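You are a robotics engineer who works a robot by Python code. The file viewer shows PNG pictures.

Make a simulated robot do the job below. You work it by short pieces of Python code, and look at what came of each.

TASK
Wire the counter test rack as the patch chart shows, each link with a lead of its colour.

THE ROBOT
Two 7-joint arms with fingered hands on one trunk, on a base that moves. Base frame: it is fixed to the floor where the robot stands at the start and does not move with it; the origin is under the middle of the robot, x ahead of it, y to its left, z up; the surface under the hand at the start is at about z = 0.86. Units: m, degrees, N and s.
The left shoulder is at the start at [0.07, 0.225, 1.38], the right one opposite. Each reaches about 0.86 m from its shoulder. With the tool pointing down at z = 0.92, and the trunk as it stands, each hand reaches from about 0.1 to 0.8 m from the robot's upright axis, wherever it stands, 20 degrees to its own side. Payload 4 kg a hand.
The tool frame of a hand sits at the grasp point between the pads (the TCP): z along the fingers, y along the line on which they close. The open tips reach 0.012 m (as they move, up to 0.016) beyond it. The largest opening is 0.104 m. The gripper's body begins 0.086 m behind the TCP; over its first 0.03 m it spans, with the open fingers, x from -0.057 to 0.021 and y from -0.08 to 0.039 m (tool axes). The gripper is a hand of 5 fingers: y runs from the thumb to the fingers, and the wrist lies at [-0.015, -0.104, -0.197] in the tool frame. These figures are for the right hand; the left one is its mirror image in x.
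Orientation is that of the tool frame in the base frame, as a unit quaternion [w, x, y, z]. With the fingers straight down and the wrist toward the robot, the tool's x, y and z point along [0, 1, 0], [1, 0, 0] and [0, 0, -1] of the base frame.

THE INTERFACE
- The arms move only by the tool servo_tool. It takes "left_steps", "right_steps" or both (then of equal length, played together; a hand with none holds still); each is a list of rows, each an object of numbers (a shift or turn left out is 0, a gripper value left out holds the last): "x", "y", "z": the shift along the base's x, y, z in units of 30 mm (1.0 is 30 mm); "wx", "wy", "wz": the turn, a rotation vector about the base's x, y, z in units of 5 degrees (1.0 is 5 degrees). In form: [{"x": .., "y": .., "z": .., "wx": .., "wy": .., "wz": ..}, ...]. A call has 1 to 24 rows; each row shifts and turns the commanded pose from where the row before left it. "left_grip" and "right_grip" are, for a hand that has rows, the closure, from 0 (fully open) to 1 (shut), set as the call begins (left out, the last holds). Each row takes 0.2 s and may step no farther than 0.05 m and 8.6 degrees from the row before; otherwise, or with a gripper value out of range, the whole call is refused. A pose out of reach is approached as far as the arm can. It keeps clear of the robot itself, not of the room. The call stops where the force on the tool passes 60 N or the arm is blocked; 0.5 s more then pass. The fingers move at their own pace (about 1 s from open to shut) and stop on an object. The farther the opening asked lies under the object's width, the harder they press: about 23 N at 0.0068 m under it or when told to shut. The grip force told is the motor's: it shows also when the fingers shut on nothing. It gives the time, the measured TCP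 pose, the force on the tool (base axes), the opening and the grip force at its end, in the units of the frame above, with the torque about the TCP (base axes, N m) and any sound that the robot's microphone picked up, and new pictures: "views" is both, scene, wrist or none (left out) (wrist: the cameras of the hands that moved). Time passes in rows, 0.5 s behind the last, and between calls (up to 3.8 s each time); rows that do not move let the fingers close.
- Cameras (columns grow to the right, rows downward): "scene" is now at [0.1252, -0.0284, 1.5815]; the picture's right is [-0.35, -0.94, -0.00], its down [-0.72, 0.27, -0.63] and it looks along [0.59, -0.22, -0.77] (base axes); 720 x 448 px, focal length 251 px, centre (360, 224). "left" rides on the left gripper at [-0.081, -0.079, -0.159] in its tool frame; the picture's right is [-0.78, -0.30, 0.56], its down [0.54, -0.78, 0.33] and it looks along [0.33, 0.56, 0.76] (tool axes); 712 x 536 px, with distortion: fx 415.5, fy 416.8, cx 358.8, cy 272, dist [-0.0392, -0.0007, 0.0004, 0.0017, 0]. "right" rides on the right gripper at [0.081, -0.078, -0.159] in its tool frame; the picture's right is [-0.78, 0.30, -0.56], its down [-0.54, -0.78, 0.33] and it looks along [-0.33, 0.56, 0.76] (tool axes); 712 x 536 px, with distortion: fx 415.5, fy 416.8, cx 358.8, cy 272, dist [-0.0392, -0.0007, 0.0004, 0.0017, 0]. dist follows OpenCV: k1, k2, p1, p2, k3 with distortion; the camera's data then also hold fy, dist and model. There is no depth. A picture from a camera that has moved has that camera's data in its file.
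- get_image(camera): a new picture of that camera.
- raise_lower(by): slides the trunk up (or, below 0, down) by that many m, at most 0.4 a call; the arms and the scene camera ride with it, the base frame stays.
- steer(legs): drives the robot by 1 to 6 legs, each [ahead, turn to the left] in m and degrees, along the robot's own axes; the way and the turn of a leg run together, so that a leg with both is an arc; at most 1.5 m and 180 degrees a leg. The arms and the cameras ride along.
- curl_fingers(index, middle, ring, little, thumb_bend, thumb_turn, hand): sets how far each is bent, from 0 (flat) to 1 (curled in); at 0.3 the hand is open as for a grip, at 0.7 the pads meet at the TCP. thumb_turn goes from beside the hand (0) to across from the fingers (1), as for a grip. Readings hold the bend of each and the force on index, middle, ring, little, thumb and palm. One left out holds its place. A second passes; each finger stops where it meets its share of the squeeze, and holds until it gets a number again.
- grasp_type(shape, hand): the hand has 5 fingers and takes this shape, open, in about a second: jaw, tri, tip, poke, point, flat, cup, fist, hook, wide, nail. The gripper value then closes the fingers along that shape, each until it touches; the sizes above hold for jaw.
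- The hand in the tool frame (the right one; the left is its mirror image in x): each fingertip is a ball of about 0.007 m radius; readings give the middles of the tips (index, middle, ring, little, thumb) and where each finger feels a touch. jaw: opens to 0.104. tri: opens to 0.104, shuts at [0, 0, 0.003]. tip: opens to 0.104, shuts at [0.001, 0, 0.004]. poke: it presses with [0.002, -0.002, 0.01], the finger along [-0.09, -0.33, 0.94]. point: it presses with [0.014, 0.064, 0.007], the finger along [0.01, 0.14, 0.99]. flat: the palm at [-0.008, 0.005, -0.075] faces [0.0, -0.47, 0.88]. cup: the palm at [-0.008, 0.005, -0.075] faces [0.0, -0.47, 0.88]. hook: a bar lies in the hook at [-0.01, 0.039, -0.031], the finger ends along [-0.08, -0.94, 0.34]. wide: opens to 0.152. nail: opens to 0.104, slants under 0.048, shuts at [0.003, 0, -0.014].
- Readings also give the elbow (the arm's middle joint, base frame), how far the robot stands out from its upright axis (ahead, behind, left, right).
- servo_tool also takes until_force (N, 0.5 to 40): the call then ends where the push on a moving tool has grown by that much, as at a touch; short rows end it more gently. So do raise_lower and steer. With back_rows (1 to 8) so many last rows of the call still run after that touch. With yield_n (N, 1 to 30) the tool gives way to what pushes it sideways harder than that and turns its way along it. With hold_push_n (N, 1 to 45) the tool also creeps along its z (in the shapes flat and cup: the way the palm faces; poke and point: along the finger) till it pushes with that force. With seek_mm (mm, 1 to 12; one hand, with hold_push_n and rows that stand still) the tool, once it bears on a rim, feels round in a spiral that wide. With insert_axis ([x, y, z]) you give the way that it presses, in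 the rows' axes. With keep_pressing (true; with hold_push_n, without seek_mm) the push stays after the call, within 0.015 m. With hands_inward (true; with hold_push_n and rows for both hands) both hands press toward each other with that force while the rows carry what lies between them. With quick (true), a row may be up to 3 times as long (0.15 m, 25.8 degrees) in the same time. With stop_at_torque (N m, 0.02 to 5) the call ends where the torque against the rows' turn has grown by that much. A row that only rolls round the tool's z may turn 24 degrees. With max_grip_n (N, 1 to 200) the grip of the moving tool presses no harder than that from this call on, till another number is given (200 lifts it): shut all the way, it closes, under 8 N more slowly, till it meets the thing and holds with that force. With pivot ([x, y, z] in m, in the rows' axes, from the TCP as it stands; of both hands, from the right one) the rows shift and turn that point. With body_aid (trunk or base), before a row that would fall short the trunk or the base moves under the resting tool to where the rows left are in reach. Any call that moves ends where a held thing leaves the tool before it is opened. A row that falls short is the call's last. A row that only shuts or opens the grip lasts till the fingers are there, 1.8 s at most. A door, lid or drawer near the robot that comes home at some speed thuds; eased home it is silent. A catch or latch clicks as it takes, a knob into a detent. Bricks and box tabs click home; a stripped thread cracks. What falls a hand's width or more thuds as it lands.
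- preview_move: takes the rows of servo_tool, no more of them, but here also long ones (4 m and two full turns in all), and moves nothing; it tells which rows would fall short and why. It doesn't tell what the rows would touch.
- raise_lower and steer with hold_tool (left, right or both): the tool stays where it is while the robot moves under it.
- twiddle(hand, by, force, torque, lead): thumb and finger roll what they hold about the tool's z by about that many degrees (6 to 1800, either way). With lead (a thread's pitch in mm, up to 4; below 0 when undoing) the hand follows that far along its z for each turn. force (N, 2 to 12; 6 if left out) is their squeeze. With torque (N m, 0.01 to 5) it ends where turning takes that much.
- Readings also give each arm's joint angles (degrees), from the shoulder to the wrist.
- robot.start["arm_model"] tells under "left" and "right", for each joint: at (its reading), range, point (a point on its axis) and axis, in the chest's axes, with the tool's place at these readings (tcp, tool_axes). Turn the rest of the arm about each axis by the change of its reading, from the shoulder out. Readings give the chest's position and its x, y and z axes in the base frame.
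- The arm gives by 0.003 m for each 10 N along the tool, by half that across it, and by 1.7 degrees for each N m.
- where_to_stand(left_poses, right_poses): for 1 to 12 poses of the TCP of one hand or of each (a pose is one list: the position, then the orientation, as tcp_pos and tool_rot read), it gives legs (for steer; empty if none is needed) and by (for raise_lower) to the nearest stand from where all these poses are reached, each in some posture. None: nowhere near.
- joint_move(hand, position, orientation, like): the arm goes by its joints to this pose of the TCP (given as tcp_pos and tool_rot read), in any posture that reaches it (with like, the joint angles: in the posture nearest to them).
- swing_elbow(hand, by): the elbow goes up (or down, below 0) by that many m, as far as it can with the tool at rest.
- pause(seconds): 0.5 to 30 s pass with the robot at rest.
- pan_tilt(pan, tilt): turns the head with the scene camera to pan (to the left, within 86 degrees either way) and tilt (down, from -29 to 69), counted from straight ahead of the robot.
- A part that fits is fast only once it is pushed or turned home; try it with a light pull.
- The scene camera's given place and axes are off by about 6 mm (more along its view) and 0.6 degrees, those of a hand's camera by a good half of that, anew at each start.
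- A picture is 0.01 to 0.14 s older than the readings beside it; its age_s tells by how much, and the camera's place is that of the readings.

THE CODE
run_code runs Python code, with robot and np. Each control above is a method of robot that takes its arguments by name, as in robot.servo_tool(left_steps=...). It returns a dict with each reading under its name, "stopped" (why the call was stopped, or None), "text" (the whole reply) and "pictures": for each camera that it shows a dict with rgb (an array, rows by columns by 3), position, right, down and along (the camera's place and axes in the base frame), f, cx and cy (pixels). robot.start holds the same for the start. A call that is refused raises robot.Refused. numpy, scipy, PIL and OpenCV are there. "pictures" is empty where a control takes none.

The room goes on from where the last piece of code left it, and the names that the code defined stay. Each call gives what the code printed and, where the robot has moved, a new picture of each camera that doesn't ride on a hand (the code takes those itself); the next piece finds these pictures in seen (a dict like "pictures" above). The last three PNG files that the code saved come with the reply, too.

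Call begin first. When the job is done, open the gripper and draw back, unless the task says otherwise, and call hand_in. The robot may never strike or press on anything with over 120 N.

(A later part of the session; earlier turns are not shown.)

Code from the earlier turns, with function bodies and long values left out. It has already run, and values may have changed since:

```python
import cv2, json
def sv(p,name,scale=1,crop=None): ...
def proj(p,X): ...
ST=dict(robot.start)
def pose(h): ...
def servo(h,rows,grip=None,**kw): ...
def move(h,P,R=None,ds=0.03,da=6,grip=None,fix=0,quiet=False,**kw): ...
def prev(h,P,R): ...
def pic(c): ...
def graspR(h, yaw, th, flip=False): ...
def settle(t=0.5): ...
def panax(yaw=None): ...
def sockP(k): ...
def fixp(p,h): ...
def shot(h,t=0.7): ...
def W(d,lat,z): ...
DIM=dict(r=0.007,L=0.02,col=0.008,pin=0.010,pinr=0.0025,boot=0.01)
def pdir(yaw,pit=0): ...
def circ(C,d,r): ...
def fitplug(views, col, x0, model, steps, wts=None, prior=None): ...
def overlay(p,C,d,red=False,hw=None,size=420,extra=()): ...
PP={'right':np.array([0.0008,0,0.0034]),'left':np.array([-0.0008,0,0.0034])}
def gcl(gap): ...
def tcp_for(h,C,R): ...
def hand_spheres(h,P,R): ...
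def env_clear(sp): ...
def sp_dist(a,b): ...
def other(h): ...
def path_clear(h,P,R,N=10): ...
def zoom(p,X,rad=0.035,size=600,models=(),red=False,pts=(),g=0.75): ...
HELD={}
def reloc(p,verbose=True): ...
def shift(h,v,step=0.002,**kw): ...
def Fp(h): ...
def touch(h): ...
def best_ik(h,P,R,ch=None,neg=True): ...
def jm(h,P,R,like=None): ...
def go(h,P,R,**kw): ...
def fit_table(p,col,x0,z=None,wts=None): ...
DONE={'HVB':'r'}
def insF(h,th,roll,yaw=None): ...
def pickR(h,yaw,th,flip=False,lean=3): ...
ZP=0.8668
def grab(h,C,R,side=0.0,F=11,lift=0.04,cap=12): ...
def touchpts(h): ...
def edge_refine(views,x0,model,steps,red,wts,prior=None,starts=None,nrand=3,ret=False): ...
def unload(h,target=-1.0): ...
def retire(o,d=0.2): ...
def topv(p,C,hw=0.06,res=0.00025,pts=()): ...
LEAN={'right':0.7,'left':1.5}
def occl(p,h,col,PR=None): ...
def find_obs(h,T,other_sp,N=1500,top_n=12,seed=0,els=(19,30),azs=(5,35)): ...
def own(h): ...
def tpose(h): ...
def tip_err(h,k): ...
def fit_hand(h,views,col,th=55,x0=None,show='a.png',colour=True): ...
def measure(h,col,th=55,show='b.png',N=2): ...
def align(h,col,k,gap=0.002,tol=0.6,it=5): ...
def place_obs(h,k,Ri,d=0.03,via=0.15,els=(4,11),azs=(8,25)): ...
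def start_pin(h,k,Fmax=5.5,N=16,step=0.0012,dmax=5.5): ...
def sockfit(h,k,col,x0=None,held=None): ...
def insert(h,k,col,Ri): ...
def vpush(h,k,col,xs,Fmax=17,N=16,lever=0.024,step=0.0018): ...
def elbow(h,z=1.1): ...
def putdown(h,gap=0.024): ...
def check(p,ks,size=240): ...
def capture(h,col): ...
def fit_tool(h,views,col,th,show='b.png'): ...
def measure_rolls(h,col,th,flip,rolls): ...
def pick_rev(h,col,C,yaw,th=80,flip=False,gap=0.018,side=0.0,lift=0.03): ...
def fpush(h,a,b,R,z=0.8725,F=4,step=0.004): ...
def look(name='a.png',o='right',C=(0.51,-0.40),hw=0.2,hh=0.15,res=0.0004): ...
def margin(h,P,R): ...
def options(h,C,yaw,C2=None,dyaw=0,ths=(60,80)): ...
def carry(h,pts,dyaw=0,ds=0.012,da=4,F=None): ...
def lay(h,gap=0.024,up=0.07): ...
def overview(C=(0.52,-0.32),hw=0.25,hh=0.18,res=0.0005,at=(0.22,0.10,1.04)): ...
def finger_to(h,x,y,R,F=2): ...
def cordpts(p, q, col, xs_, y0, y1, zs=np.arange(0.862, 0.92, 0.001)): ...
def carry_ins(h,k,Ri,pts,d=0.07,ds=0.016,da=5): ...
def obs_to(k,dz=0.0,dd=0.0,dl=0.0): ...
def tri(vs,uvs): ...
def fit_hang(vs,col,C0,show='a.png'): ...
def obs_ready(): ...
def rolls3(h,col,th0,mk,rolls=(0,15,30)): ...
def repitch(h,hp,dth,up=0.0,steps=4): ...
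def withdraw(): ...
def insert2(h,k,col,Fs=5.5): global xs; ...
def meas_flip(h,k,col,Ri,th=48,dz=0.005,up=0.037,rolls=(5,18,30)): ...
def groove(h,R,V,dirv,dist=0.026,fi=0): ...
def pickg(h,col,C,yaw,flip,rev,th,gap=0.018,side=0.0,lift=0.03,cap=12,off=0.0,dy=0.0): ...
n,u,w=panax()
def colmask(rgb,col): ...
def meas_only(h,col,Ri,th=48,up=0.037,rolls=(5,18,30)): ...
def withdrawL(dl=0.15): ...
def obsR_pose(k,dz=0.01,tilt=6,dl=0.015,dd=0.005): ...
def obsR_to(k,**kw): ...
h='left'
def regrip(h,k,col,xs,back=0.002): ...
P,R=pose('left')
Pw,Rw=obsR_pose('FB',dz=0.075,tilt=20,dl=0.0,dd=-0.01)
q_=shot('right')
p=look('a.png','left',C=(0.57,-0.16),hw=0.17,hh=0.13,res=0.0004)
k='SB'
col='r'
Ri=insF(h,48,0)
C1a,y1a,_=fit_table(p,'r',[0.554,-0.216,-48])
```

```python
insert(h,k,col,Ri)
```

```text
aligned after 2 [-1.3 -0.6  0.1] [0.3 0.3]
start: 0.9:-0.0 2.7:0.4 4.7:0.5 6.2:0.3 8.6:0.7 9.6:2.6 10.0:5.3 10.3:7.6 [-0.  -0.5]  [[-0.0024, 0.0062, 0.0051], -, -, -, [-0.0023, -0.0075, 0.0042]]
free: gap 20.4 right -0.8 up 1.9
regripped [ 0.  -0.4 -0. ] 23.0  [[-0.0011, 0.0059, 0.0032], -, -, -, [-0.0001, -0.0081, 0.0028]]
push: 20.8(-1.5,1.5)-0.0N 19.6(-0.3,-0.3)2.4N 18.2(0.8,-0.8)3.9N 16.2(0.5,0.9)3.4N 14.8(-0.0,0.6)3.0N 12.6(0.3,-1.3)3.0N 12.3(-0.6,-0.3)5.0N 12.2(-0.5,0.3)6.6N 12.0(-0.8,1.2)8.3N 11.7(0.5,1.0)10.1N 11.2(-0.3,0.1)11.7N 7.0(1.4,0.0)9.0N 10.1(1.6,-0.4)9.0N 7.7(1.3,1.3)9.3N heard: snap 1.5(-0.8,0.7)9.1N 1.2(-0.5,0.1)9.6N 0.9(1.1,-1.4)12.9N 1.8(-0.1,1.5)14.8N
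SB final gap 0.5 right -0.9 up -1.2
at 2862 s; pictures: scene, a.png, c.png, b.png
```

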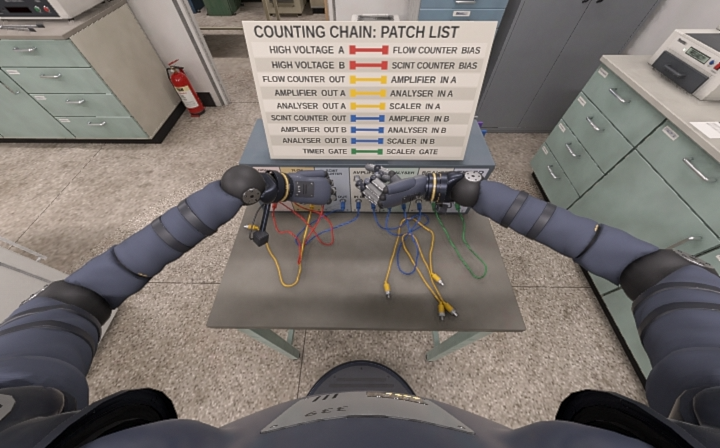

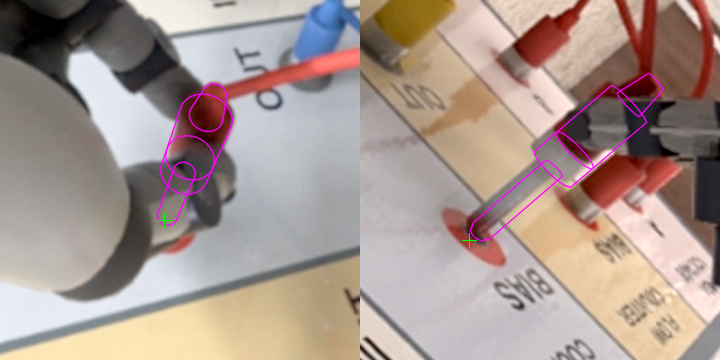

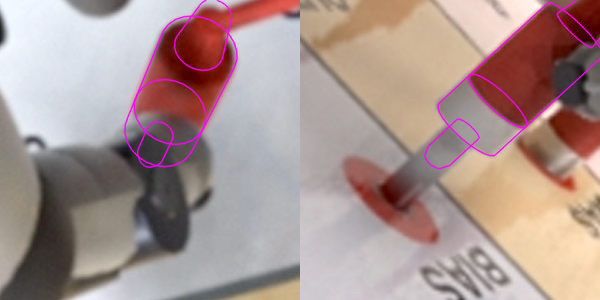

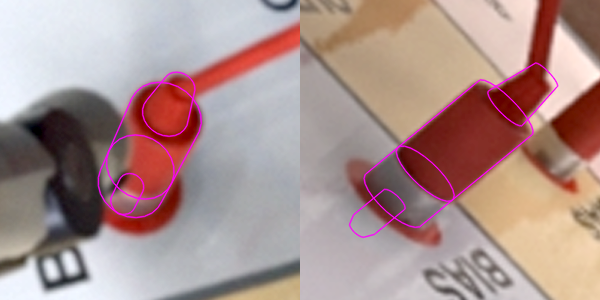

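```python
withdrawL(0.2)
go('left',[0.53,0.0,1.04],graspR('left',35,72,True),quiet=True); print(ST['left_joint angles'])
p=look('a.png','left',C=(0.56,-0.02),hw=0.18,hh=0.16,res=0.0005); sv(p['rgb'],'b.png')
```

```text
left at [ 0.6013 -0.137   1.0883] err 4.1mm 0.0deg F [-0.1, 0.7, -0.5] q [39.9, 47.6, -46.0, 122.9, 57.8, -54.7, -49.3]
[18.2, 63.7, -31.2, 136.4, 44.4, -65.4, 4.1]
at 2868 s; pictures: scene, a.png, b.png
```

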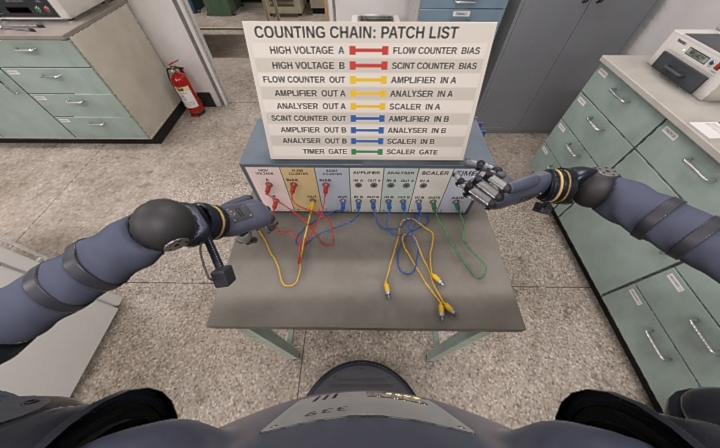

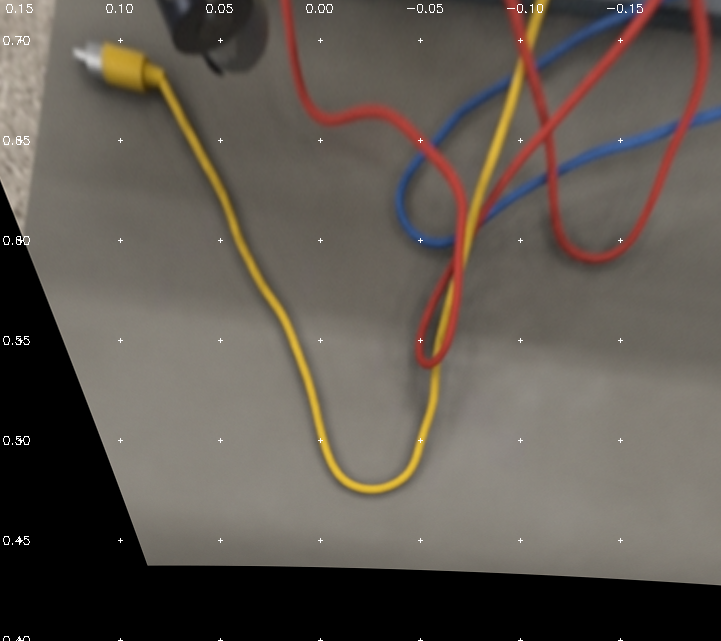

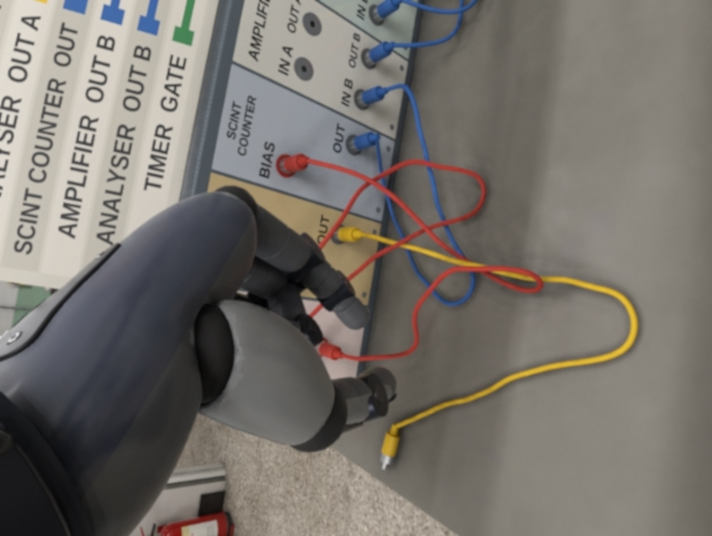

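```python
h='left'; R=pickR(h,10,58,True,LEAN[h])
finger_to(h,0.503,-0.024,R)
shift(h,[0,0,0.0007],0.001); r=shift(h,[-0.078,0.012,0],0.005,until_force=4); settle(); print(pose(h)[0],ST[h+'_mean force'])
shift(h,[0.012,0,0.003],0.004); shift(h,[0,0,0.06],0.01)
go('left',[0.53,0.02,1.0],graspR('left',35,66,True),grip=gcl(0.018),max_grip_n=200,quiet=True); print(ST['left_joint angles'])
p=look('a.png','left',C=(0.55,-0.02),hw=0.18,hh=0.16,res=0.0005); sv(p['rgb'],'b.png')
```

```text
STOP: stopped in row 9 (left hand): the force on the tool changed by as much as was asked; the commanded pose now lies on the row's line, as far along as the tool got
finger [ 0.5025 -0.0244  0.8737] [-0.45, 0.35, 1.41]
STOP: stopped in row 12 (left hand): the force on the tool changed by as much as was asked; the commanded pose now lies on the row's line, as far along as the tool got
[ 0.4552 -0.0153  0.8731] [1.13, -0.82, 2.21]
[6.7, 64.0, -30.1, 135.3, 30.6, -58.5, 3.3]
at 2885 s; pictures: scene, a.png, b.png
```

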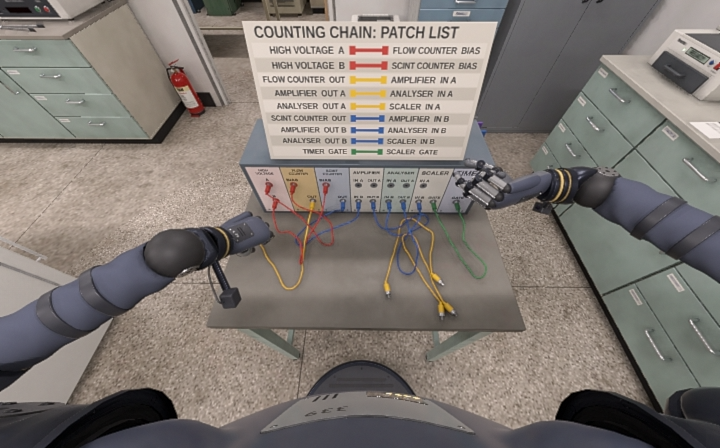

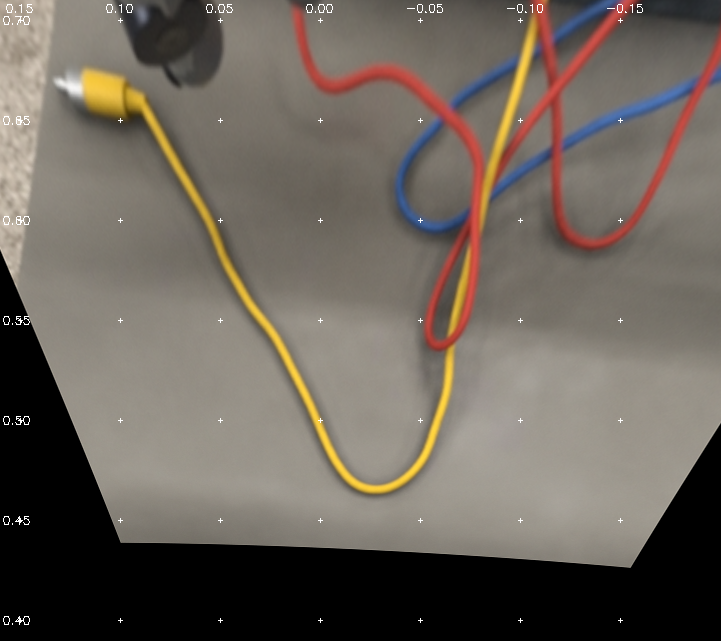

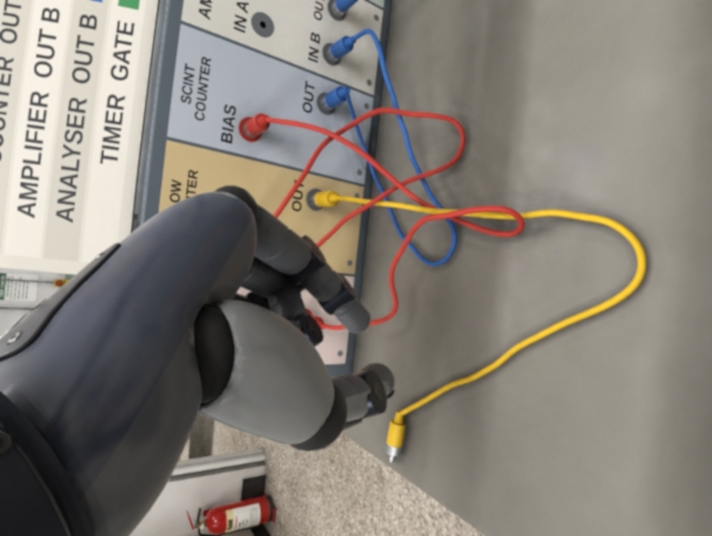

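```python
def plug_sp(): 
    n,u,w=panax(); return [(sockP(kk)-dd*n,0.008) for kk in DONE for dd in (0.012,0.028,0.042)]
C,yaw,_=fit_table(p,'y',[0.664,0.106,78]); print(C,yaw)
for th in (49,55):
    R=pickR(h,yaw,th,True,LEAN[h]); P=tcp_for(h,C,R)
    for z in (0,0.03,0.06):
        sp=hand_spheres(h,P+[0,0,z],R); print(th,z,round(sp_dist(sp,plug_sp()),3),round(env_clear(sp[1:]),3),margin(h,P+[0,0,z],R))
print(prev(h,P,R).split('\n')[0])
```

```text
[0.6602 0.1043 0.8668] 75.70433415592422
49 0 0.015 0.016 44.775192917983304
49 0.03 0.014 0.031 40.496183623591946
49 0.06 0.013 0.031 36.21167791830038
55 0 0.021 0.018 46.928311896867186
55 0.03 0.018 0.031 42.64345913788779
55 0.06 0.019 0.031 39.53851402499549
every row is in reach
at 2885 s; pictures: scene
```

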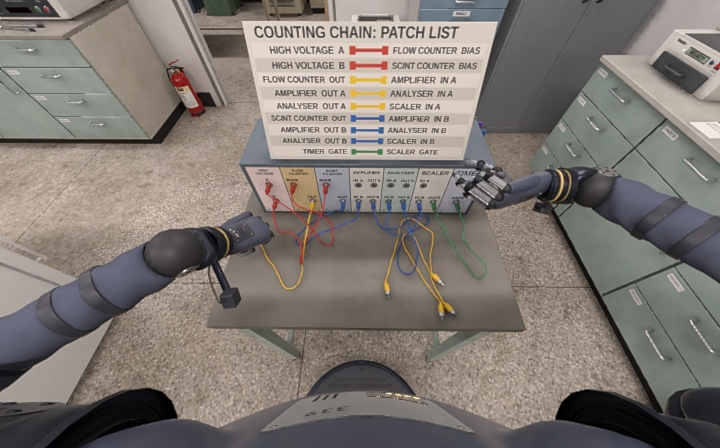

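```python
k='AmIA'; col='y'; Ri=insF(h,48,0)
go(h,[0.58,0.115,0.95],pickR(h,yaw,52,True,LEAN[h]),quiet=True)
pickg(h,col,C,yaw,True,0,52,gap=0.018,lift=0.028)
print(ST['left_joint angles'])
carry(h,[[0.57,0.10,0.905]],dyaw=0,ds=0.016)
carry_ins(h,k,Ri,[[0.48,0.02,0.925],[0.46,-0.10,0.95],[0.53,-0.205,0.985]],d=0.085,ds=0.018)
obsR_to(k,dz=0.02,tilt=8)
vs=meas_only(h,col,Ri,up=0.025)
```

```text
clear (np.float64(0.031), np.float64(0.369))
plug [0.6599 0.1028 0.8668] 73.8829214454908
STOP: stopped in row 6 (left hand): the force on the tool changed by as much as was asked; the commanded pose now lies on the row's line, as far along as the tool got
down: off [-1.2 -0.4  1.2] [0.1, 0.18, 1.21]  [[-0.0032, 0.0167, 0.0114], -, -, -, -]
press [1.36, 1.44, 10.14] [0.6603 0.1    0.8711]  [[-0.0029, 0.0138, 0.0101], -, -, -, [-0.0004, -0.0058, 0.0044]]
closed 0.0182 5.2  [[-0.0032, 0.014, 0.0097], -, -, -, [-0.0013, -0.0061, 0.0034]]
left P [0.6585 0.1007 0.8916] gap 0.0125 grip 5.5 F [0.12, -0.02, -0.14] T [0.02, 0.02, 0.01] ff [3.7, 0.0, 0.0, 0.1, 3.6, 0.1] tips [-0.0007, 0.0123, 0.004] [0.0004, -0.0119, 0.0013] ['left_touch: [[-0.0018, 0.0063, 0.0033], -, -, -, [-0.001, -0.006, 0.004]]']
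[16.4, 37.3, -35.8, 99.3, -7.2, -71.7, 19.2]
carried [0.57  0.101 0.91 ] [1.2, 0.6, 0.0]  [[-0.0015, 0.007, 0.0044], -, -, -, [-0.0004, -0.0057, 0.005]]
carried [ 0.613 -0.231  1.006] [0.4, -0.1, -1.2]  [[-0.0026, 0.007, 0.0051], -, -, -, [-0.0011, -0.0061, 0.0042]] [44.1, 32.9, -64.4, 110.2, 35.9, -48.5, -34.3]
obs clear (np.float64(0.1), np.float64(0.133))
obs q [46.4, 53.7, -63.6, 95.2, -21.6, 45.8, -23.6]
held: C [-1.5  0.5  8.1] e 3.9 theta -47.5 side -2.5 tip [19.1 -0.7 27. ]
 [[-0.0023, 0.0083, 0.0055], -, -, -, [-0.0017, -0.0041, 0.0034]]
at 2923 s; pictures: scene, c.png, b.png
```

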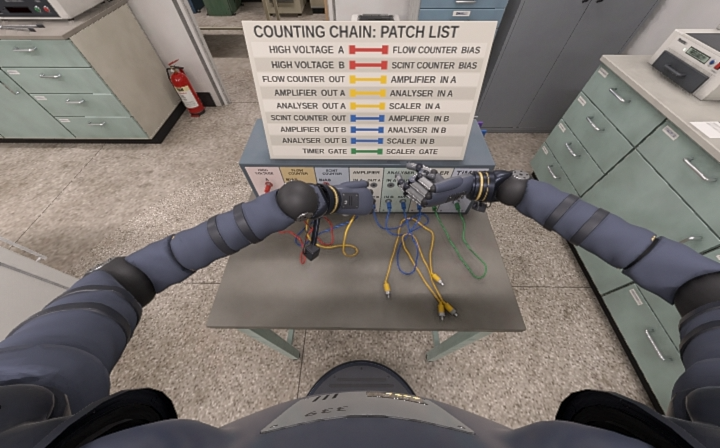

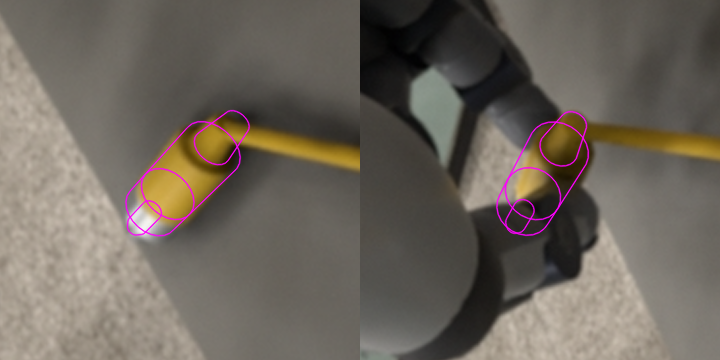

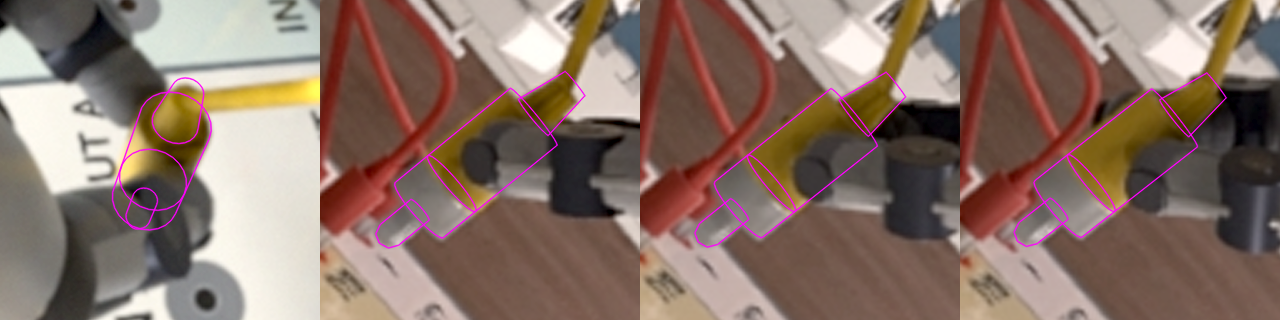

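```python
insert(h,k,col,Ri)
```

```text
aligned after 2 [-2.2 -0.1 -0.2] [0.2 0. ]
start: -2.0:-0.3 -0.4:-0.4 1.3:0.2 1.3:0.1 3.0:1.5 3.0:2.0 4.1:3.2 5.1:4.8 5.7:5.0 6.1:6.6 [0.4 0.9]  [[-0.0036, 0.0072, 0.0039], -, -, -, [-0.0034, -0.0058, 0.0037]]
free: gap 6.8 right 0.1 up 2.3
regripped [-0.  -1.   0.2] 22.8  [[-0.0011, 0.0072, 0.0023], -, -, -, [0.0003, -0.0071, 0.0027]]
push: 6.1(-1.1,3.9)0.0N 7.5(-1.1,1.3)0.7N 7.2(0.1,0.2)2.4N 6.7(0.4,-2.1)5.9N 5.8(-0.9,1.6)8.3N 10.2(0.5,0.1)9.4N 8.6(-2.9,-0.3)11.2N 8.3(-2.0,0.5)12.5N heard: snap 3.9(1.3,0.8)9.6N 3.5(1.0,0.1)11.4N 3.7(0.9,-0.2)13.1N
AmIA final gap -0.3 right 2.1 up -1.0
at 2969 s; pictures: scene, a.png, c.png, b.png
```

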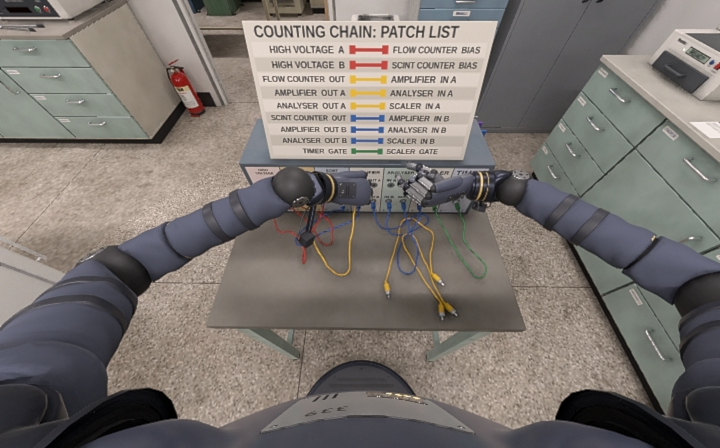

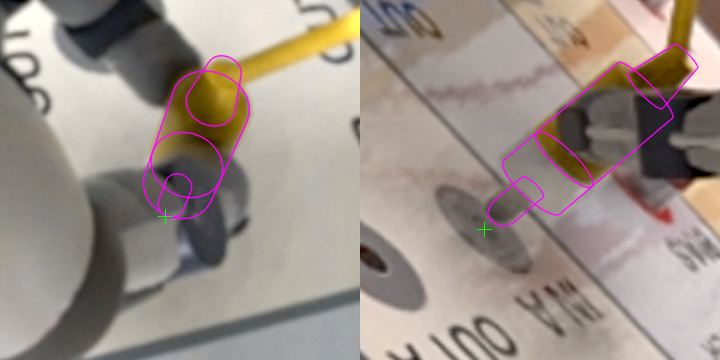

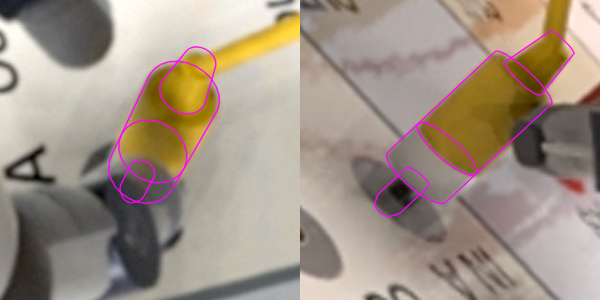

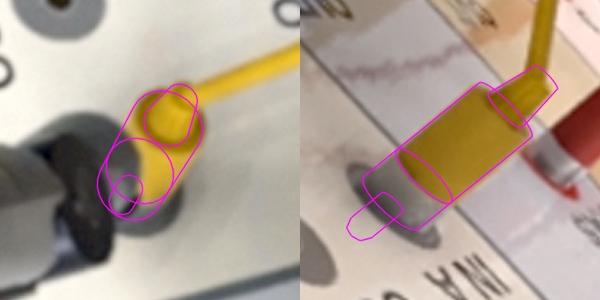

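```python
P,R=pose('right'); go('right',P+0.12*u-0.07*n+[0,0,0.05],R,quiet=True); P,R=pose('right'); go('right',P+0.12*u-0.03*n,R,quiet=True)
P,R=pose('left'); go('left',P-0.05*n+[0,0,0.05],R,quiet=True)
print(ST['right_joint angles'],pose('right')[0])
R=graspR('left',-5,72,True); Pq=W(0.20,0.0,1.03); print(path_clear('left',Pq,R)); go('left',Pq,R,quiet=True); print(ST['left_joint angles'])
p=look('a.png','left',C=(0.52,-0.39),hw=0.18,hh=0.18,res=0.0004); sv(p['rgb'],'b.png',1.3)
```

```text
[31.5, 87.8, -54.6, 93.3, -1.4, 77.8, -38.1] [ 0.475  -0.5612  1.1684]
(np.float64(0.099), np.float64(0.198))
[47.5, 18.1, -65.7, 115.5, 44.2, -72.8, -13.0]
at 2975 s; pictures: scene, a.png, b.png
```

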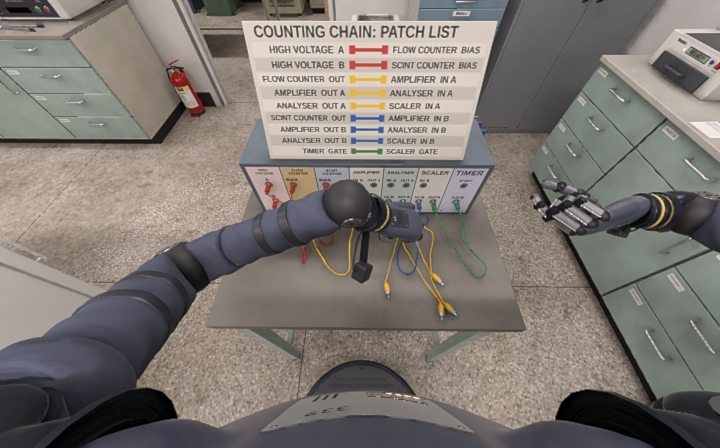

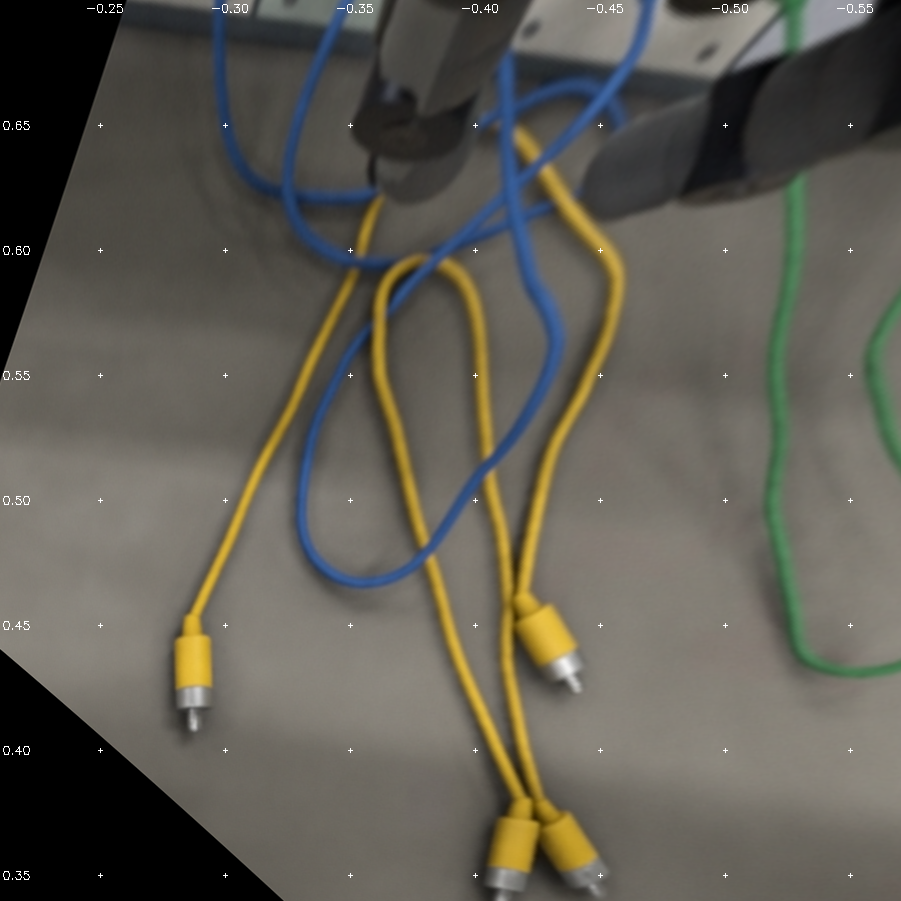

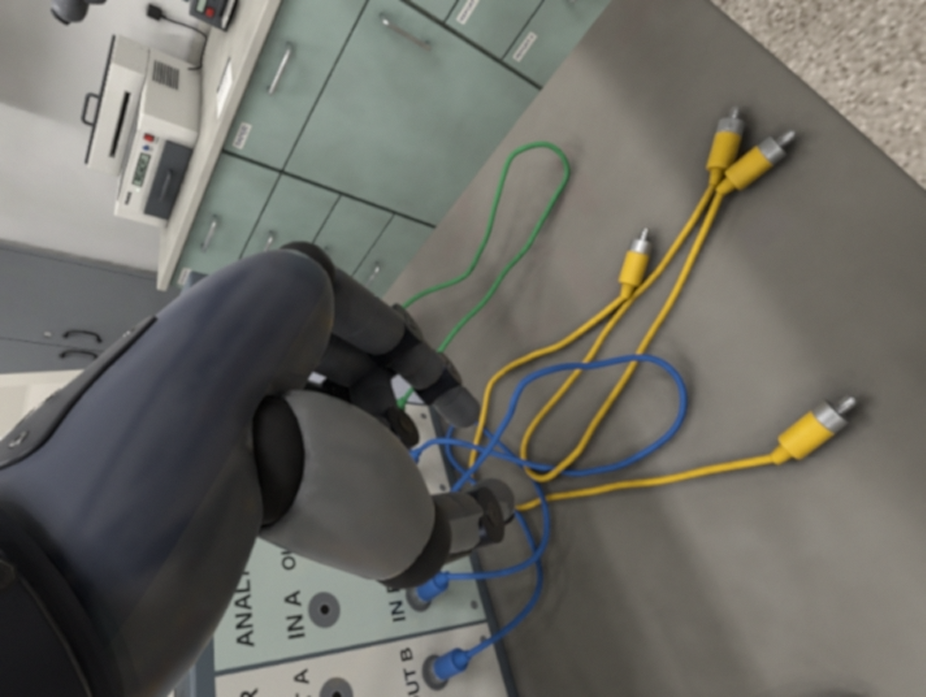

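```python
C3a,y3a,_=fit_table(p,'y',[0.434,-0.287,180]); C3b,y3b,_=fit_table(p,'y',[0.447,-0.428,-150]); print(C3a,y3a,C3b,y3b)
options('left',C3a,y3a,np.array([0.47,-0.275]),150)
print('3b'); options('left',C3b,y3b,np.array([0.47,-0.47]),120); options('right',C3b,y3b,np.array([0.47,-0.47]),120)
h='left'; Rn=graspR(h,y3a,70,False); Pq=np.array([0.455,-0.28,1.0]); print(path_clear(h,Pq,Rn)); go(h,Pq,Rn,quiet=True); print(ST['left_joint angles'],best_ik(h,Pq,Rn))
```

```text
[ 0.435  -0.2866  0.8668] 181.13653849967525 [ 0.4466 -0.4248  0.8668] -147.64253104168063
left (False, 0, 60, 37, 15, np.float64(0.026), np.float64(0.026), 'ok')
left (False, 0, 80, 44, 3, np.float64(0.043), np.float64(0.043), 'ok')
left (False, 180, 60, 3, 21, np.float64(0.026), np.float64(0.024), 'ok')
left (False, 180, 80, 3, 35, np.float64(0.043), np.float64(0.043), 'ok')
left (True, 0, 60, 3, 40, np.float64(0.047), np.float64(0.047), 'ok')
left (True, 180, 80, 38, 3, np.float64(0.051), np.float64(0.051), 'ok')
3b
right (False, 0, 60, 8, 7, np.float64(0.016), np.float64(0.026), 'ok')
right (False, 0, 80, 20, 5, np.float64(0.043), np.float64(0.043), 'ok')
right (False, 180, 60, 21, 36, np.float64(0.026), np.float64(0.026), 'jm')
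right (False, 180, 80, 23, 51, np.float64(0.043), np.float64(0.043), 'ok')
right (True, 0, 60, 3, 28, np.float64(0.047), np.float64(0.047), 'jm')
right (True, 0, 80, 7, 36, np.float64(0.051), np.float64(0.051), 'jm')
right (True, 180, 60, 44, 3, np.float64(0.047), np.float64(-0.018), 'ok')
right (True, 180, 80, 38, 3, np.float64(0.051), np.float64(0.026), 'ok')
(np.float64(0.121), np.float64(0.198))
[43.3, 18.4, -56.5, 99.3, 76.1, -77.2, -13.0] (np.float64(40.253763478221586), array([ 45.2192,  19.7035, -59.4341,  99.5617,  77.5487, -74.7462, -12.4018]))
at 2977 s; pictures: scene
```

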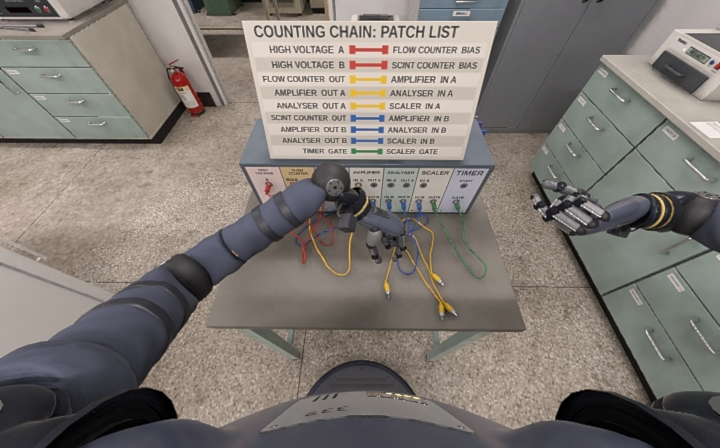

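```python
for X in ([0.47,-0.24],[0.44,-0.31],[0.46,-0.40],[0.47,-0.47],[0.40,-0.36],[0.40,-0.48]):
    out=[]
    for y_ in (-130,-115,-100,-80,-50,-20,20,60,80,100):
        R=pickR('left',y_,50,True,LEAN['left']); P=tcp_for('left',np.r_[X,ZP],R); m=margin('left',P,R)
        t=prev('left',P,R).split('\n')[0]; ok='ok' if 'every row' in t else ('X' if 'no clear posture' in t or 'no posture' in t else 'jm')
        out.append('%d:%d%s'%(y_,m,ok))
    print(X,' '.join(out))
```

```text
[0.47, -0.24] -130:-1jm -115:5ok -100:17ok -80:33ok -50:42ok -20:32ok 20:33ok 60:21ok 80:10ok 100:3ok
[0.44, -0.31] -130:-1jm -115:9ok -100:22ok -80:40ok -50:44ok -20:36ok 20:31ok 60:12ok 80:3X 100:-1X
[0.46, -0.4] -130:-1jm -115:-1jm -100:15ok -80:25ok -50:32ok -20:31ok 20:16ok 60:-1X 80:-1X 100:-1X
[0.47, -0.47] -130:-1X -115:-1X -100:-1jm -80:11ok -50:20ok -20:19ok 20:3jm 60:-1X 80:-1X 100:-1X
[0.4, -0.36] -130:-1ok -115:14ok -100:27ok -80:34ok -50:41ok -20:37ok 20:22ok 60:3X 80:-1X 100:-1X
[0.4, -0.48] -130:-1X -115:-1jm -100:3jm -80:13ok -50:20ok -20:17ok 20:-1X 60:-1X 80:-1X 100:-1X
at 2977 s; pictures: scene
```

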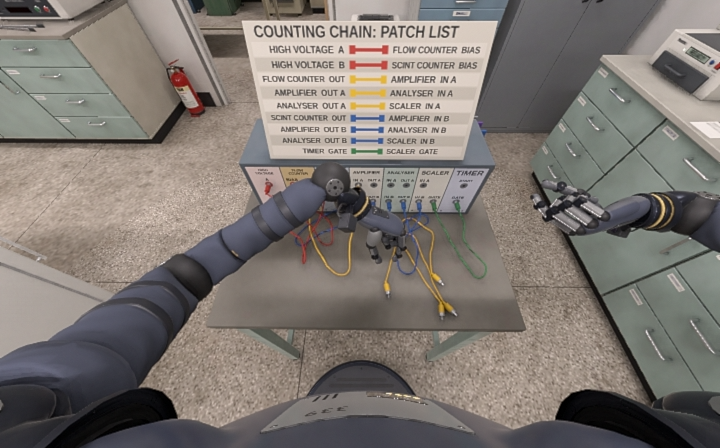

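```python
pickg(h,'y',C3a,y3a,False,0,62,gap=0.018,lift=0.02)
try:
    carry(h,[[0.435,-0.29,0.885],[0.443,-0.295,0.884],[0.452,-0.295,0.88]],dyaw=142,da=5)
except RuntimeError as e: print(e)
print(ST['left_joint angles'])
putdown(h); shift(h,[0,0,0.05],0.008)
go(h,[0.45,-0.27,1.0],graspR(h,-130,72,False),quiet=True); go(h,[0.45,-0.26,1.01],graspR(h,-20,66,True),quiet=True); print(ST['left_joint angles'])
p=look('a.png','left',C=(0.50,-0.33),hw=0.15,hh=0.15,res=0.0004)
```

```text
clear (np.float64(0.05), np.float64(0.24))
plug [ 0.4356 -0.2882  0.8668] 181.65304851380296
STOP: stopped in row 6 (left hand): the force on the tool changed by as much as was asked; the commanded pose now lies on the row's line, as far along as the tool got
down: off [ 0.5 -0.7  2.1] [-0.33, 0.28, 1.97]  [[0.0046, 0.017, 0.011], -, -, -, -]
press [0.52, 1.22, 11.68] [ 0.439  -0.2893  0.8727]  [[0.0036, 0.0116, 0.0097], -, -, -, [0.0043, -0.0153, 0.0101]]
closed 0.0173 4.9  [[0.0032, 0.0099, 0.0085], -, -, -, [0.0016, -0.011, 0.0084]]
left P [ 0.4382 -0.29    0.8863] gap 0.013 grip 5.3 F [0.17, 0.09, -0.53] T [-0.01, 0.03, 0.0] ff [3.6, 0.0, 0.0, 0.0, 3.8, 0.1] tips [-0.0009, 0.0115, 0.0031] [-0.0013, -0.0121, 0.0022] ['left_touch: [[-0.0005, 0.0069, 0.0057], -, -, -, [-0.0001, -0.0056, 0.0037]]']
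carried [ 0.451 -0.294  0.883] [0.4, -0.5, -0.9]  [[-0.0001, 0.0066, 0.0048], -, -, -, [0.0001, -0.0057, 0.0038]]
[6.0, -6.5, -64.1, 94.5, -42.4, -101.2, 125.6]
left at [ 0.4528 -0.2732  1.0005] err 4.3mm 0.1deg F [-0.1, 0.3, -0.1] q [51.4, 30.7, -79.0, 123.0, 35.0, -64.5, 63.0]
[75.2, 32.5, -101.8, 125.1, 46.5, -42.4, -4.3]
at 3014 s; pictures: scene, c.png, a.png
```

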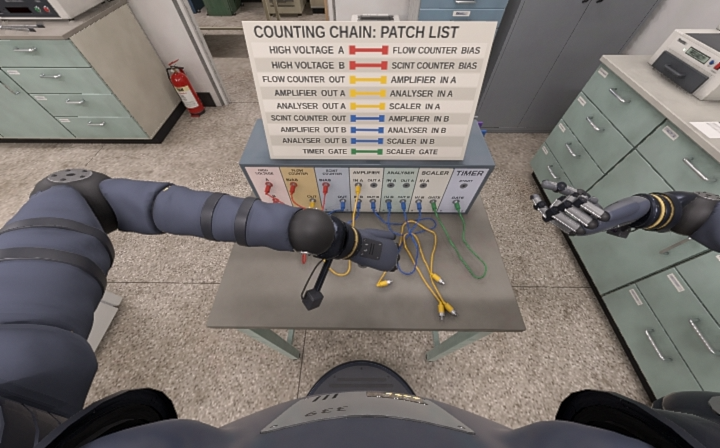

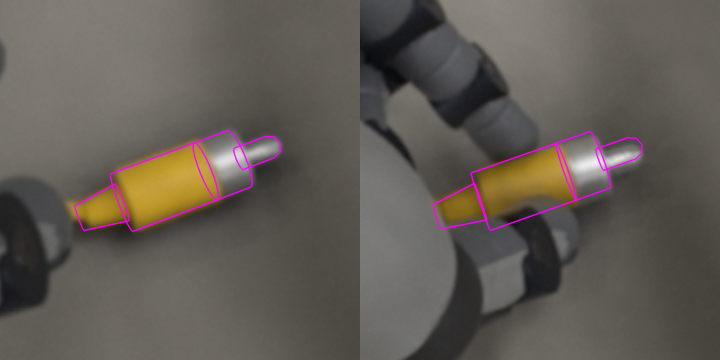

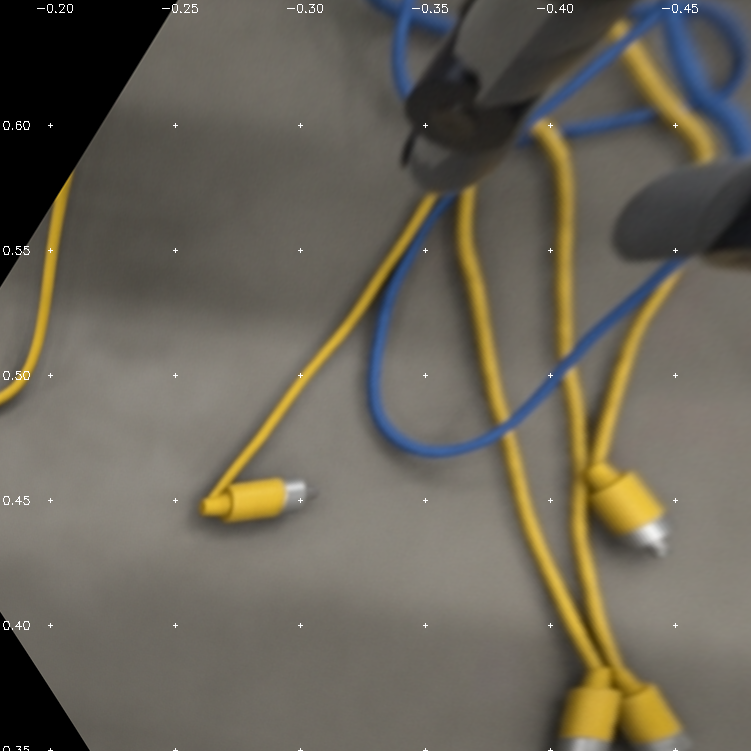

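```python
R=pickR(h,-60,58,True,LEAN[h]); Pq=np.array([0.45,-0.26,1.02]); go(h,Pq,R,quiet=True); jm(h,Pq,R,like=[38,30,-58,105,85,-65,-100])
C,yaw,_=fit_table(p,'y',[0.450,-0.283,-82]); print(C,yaw)
R=pickR(h,yaw,50,True,LEAN[h]); go(h,tcp_for(h,C,R)+[0,0,0.06],R,grip=gcl(0.017),max_grip_n=200,quiet=True); p=shot(h)
C,yaw,_=fit_table(p,'y',[C[0],C[1],yaw]); print(C,yaw,ST['left_joint angles'])
d=pdir(yaw); s=np.array([-d[1],d[0],0]); sv(topv(p,C,0.05,0.0002,[C+0.005*d+0.0155*s,C+0.005*d-0.0155*s]),'a.png')
```

```text
left jm None [ 0.4507 -0.2601  1.0194] [43.7, 29.0, -60.5, 114.3, 82.2, -69.8, -86.1]
[ 0.4483 -0.2742  0.8668] -78.81364357443874
[ 0.4498 -0.2773  0.8668] -82.83843174129892 [38.1, 25.3, -63.7, 96.9, 91.1, -70.4, -123.6]
at 3020 s; pictures: scene, a.png
```

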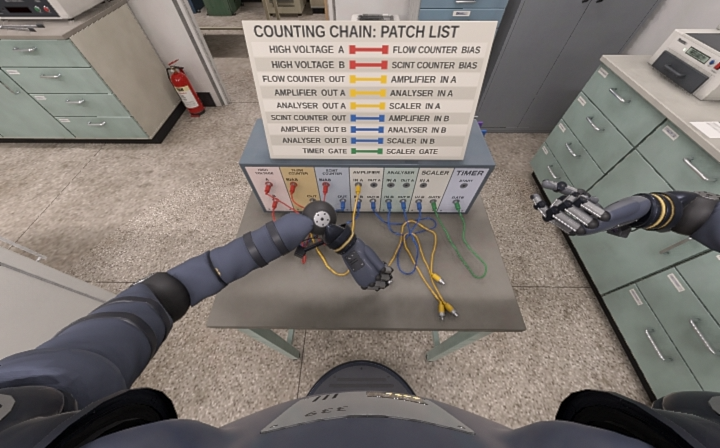

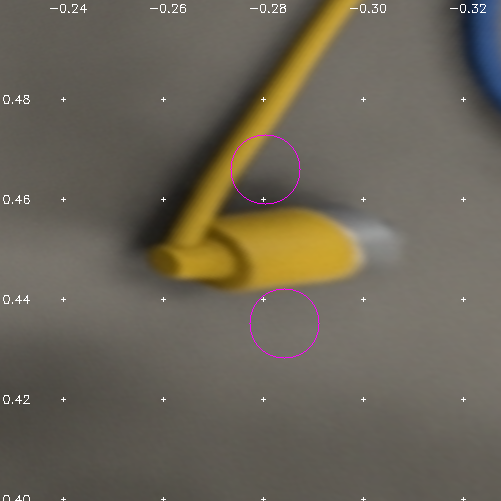

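```python
def mask_seg(p,A,B,r=0.004):
    m=np.ones(p['rgb'].shape[:2],'f4')
    for t in np.linspace(0,1,30):
        X=np.array(A)*(1-t)+np.array(B)*t; uv=proj(p,X); rr=p['f']*r/np.dot(X-p['position'],p['along']); cv2.circle(m,(int(uv[0]),int(uv[1])),int(rr+1),0,-1)
    return m
wm=mask_seg(p,[0.457,-0.2675,ZP],[0.52,-0.311,ZP-0.001],0.0036)
C_,y_,_=fit_table(p,'y',[0.450,-0.2815,-83],wts=[wm]); print(C_,y_)
sv(np.hstack([overlay(p,C,pdir(yaw),size=400),overlay(p,C_,pdir(y_),size=400)]),'a.png')
```

```text
[ 0.4498 -0.2773  0.8668] -82.77877741346043
at 3020 s; pictures: a.png
```

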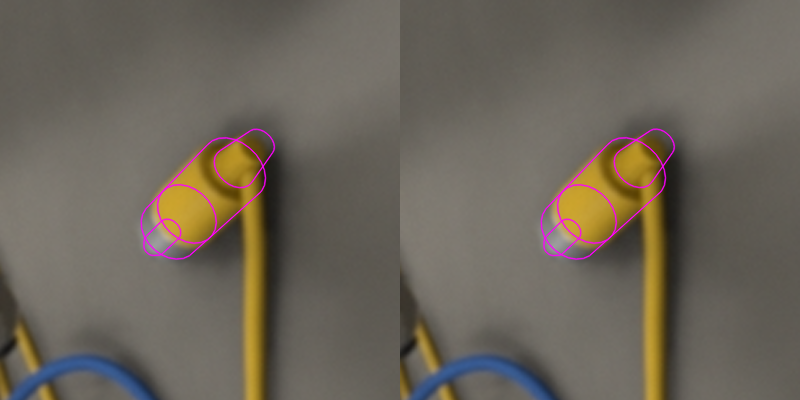

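```python
k='AmOA'; col='y'; Ri=insF(h,48,0)
Cg=np.array([0.450,-0.279,ZP])+0.0045*pdir(yaw); R=pickR(h,yaw,52,True,LEAN[h])
ok=grab(h,Cg,R,0.0,lift=0.035); q_=shot(h,0.5); P_,R_=pose(h); sv(overlay(q_,P_+R_@PP[h]-0.0045*pdir(yaw),pdir(yaw),size=360),'c.png')
if not ok or touchpts(h) is None: raise RuntimeError('not picked')
carry_ins(h,k,Ri,[[0.48,-0.27,0.935],[0.545,-0.265,0.98]],d=0.08)
obsR_to(k,dz=0.03,tilt=10)
vs=meas_only(h,col,Ri,up=0.02)
```

```text
STOP: stopped in row 7 (left hand): the force on the tool changed by as much as was asked; the commanded pose now lies on the row's line, as far along as the tool got
down: off [ 0.3 -1.4  3.4] [0.17, -0.07, 1.19] None
press [-0.64, 2.12, 10.96] [ 0.4498 -0.2818  0.8726]  [[-0.0035, 0.018, 0.0123], -, -, -, -]
closed 0.002 5.0  [[-0.0024, 0.012, 0.0098], -, -, -, [0.0007, -0.006, 0.0051]]
left P [ 0.4495 -0.2834  0.9014] gap 0.0029 grip 5.3 F [0.06, 0.07, -0.6] T [0.04, -0.01, 0.0] ff [7.0, 0.1, 0.0, 0.0, 7.2, 0.0] tips [-0.0014, 0.0116, 0.005] [0.0004, -0.0117, 0.0041] ['left_touch: [[-0.0028, 0.007, 0.0062], -, -, -, [-0.0001, -0.0069, 0.005]]']
left at [ 0.4813 -0.2654  0.9368] err 4.3mm 0.2deg F [-0.1, 0.0, -0.2] q [32.3, 29.5, -59.6, 105.8, 75.6, -56.3, -99.9]
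carried [ 0.61  -0.275  1.005] [0.2, 0.8, 0.0]  [[-0.0027, 0.0058, 0.0062], -, -, -, [-0.0014, -0.007, 0.0052]] [30.6, 16.9, -47.3, 106.3, 30.4, -59.2, -49.6]
obs clear (np.float64(0.1), np.float64(0.135))
obs q [43.4, 57.3, -57.9, 94.4, -24.8, 51.1, -20.6]
held: C [-6.8  0.3  4.3] e 4.5 theta -51.7 side -2.1 tip [15.2 -0.8 21.7]
 [[-0.002, 0.0055, 0.0058], -, -, -, [-0.0014, -0.0072, 0.0055]]
at 3053 s; pictures: scene, c.png, b.png
```

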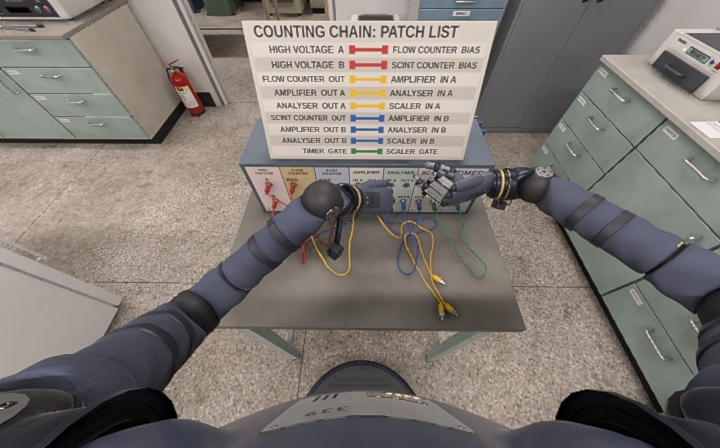

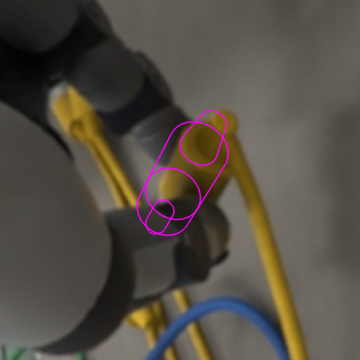

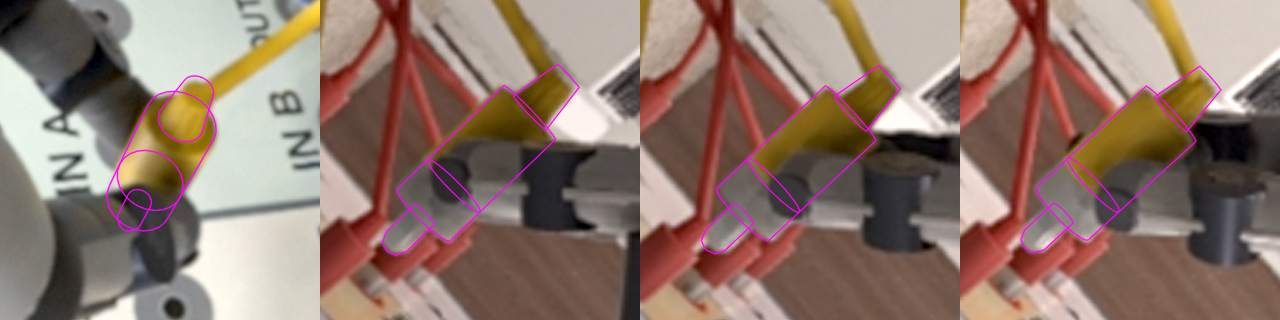

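```python
def sockfit(h,k,col,x0=None,held=None):
    n,u,w=panax(); vs=[own(h),reloc(fixp(pic(other(h)),other(h)),False)]; P,R=tpose(h)
    def model(x):
        d=n+u*np.radians(x[1])+w*np.radians(x[2]); d/=np.linalg.norm(d); return sockP(k)+0.002*n+u*x[3]+w*x[4]-d*(0.020+x[0]),d,DIM
    def off(x):
        if held is None: return np.zeros(2)
        C,d,_=model(x); v=P+R@held-C; v=v-(v@d)*d; return np.array([v@u,v@w])/0.001
    def hull(p,kk,a,b,r):
        m=np.zeros(p['rgb'].shape[:2],np.uint8); X=np.vstack([circ(sockP(kk)+a*n,n,r),circ(sockP(kk)+b*n,n,r)])
        if ((X-p['position'])@p['along']).min()>0.03:
            uv=proj(p,X)
            if np.abs(uv).max()<2000: cv2.fillConvexPoly(m,cv2.convexHull(np.round(uv).astype(np.int32)),1)
        return m
    wts=[]
    for p in vs:
        w_=occl(p,h,col)*(1-hull(p,k,0.001,0.03,0.0045))
        for kk in DONE:
            if kk!=k and DONE[kk]==col and np.linalg.norm(sockP(kk)-sockP(k))<0.15:
                w_=w_*(1-hull(p,kk,-0.008,-0.042,0.0078)*(1-hull(p,k,-0.012,-0.030,0.005)))
        wts.append(w_.astype('f4'))
    st=[1e-3,3,3,5e-4,5e-4]; x0=np.array([0.003,0,0,0,0] if x0 is None else x0,float)
    xc,c=fitplug(vs,col,x0,model,st,wts=wts,prior=lambda x:np.r_[x[3]/0.0001,x[4]/0.0001,off(x)*3])
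    x=edge_refine(vs,xc,model,st,False,wts,prior=lambda x:0.5*(x[3]**2+x[4]**2)/0.0003**2+0.5*(off(x)**2).sum(),starts=[x0],nrand=1)
    C,d,_=model(x); im=np.hstack([zoom(p,sockP(k)-0.015*n,rad=0.028,size=300,models=[(C,d)])[0] for p in vs])
    return x,C,d,im
def obs_high(k):
    Pw,Rw=obsR_pose(k,dz=0.065,tilt=19,dl=0.03,dd=0.0); pc=path_clear('right',Pw,Rw); print(pc)
    if min(pc)>0.02: go('right',Pw,Rw,quiet=True)
obs_high(k)
insert(h,k,col,Ri)
```

```text
(np.float64(0.065), np.float64(0.05))
aligned after 1 [-2.3 -0.4 -0.1] [0.  0.2]
start: -0.9:-0.0 -0.1:-0.4 1.0:1.3 1.6:1.3 2.7:2.2 5.6:1.9 5.0:2.2 5.3:4.7 5.7:5.1 5.8:5.4 6.3:8.0 [0.3 0.5]  [[-0.0051, 0.0063, 0.0063], -, -, -, [-0.0032, -0.0056, 0.0062]]
flattened from 52
free: gap 9.6 right 24.9 up -23.9
Traceback (most recent call last):
  File "code289", line 31, in <module>
    insert(h,k,col,Ri)
    ~~~~~~^^^^^^^^^^^^
  File "code100", line 67, in insert
    insert2(h,k,col)
    ~~~~~~~^^^^^^^^^
  File "code202", line 8, in insert2
    xs=regrip(h,k,col,xs); snap,xs=vpush(h,k,col,xs,N=24 if red else 18)
  File "code273", line 10, in regrip
    if np.hypot(xs[1],xs[2])>20: raise RuntimeError('plug hangs')
                                 ^^^^^^^^^^^^^^^^^^^^^^^^^^^^^^^^
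RuntimeError: plug hangs
at 3076 s; pictures: scene, a.png, c.png
```

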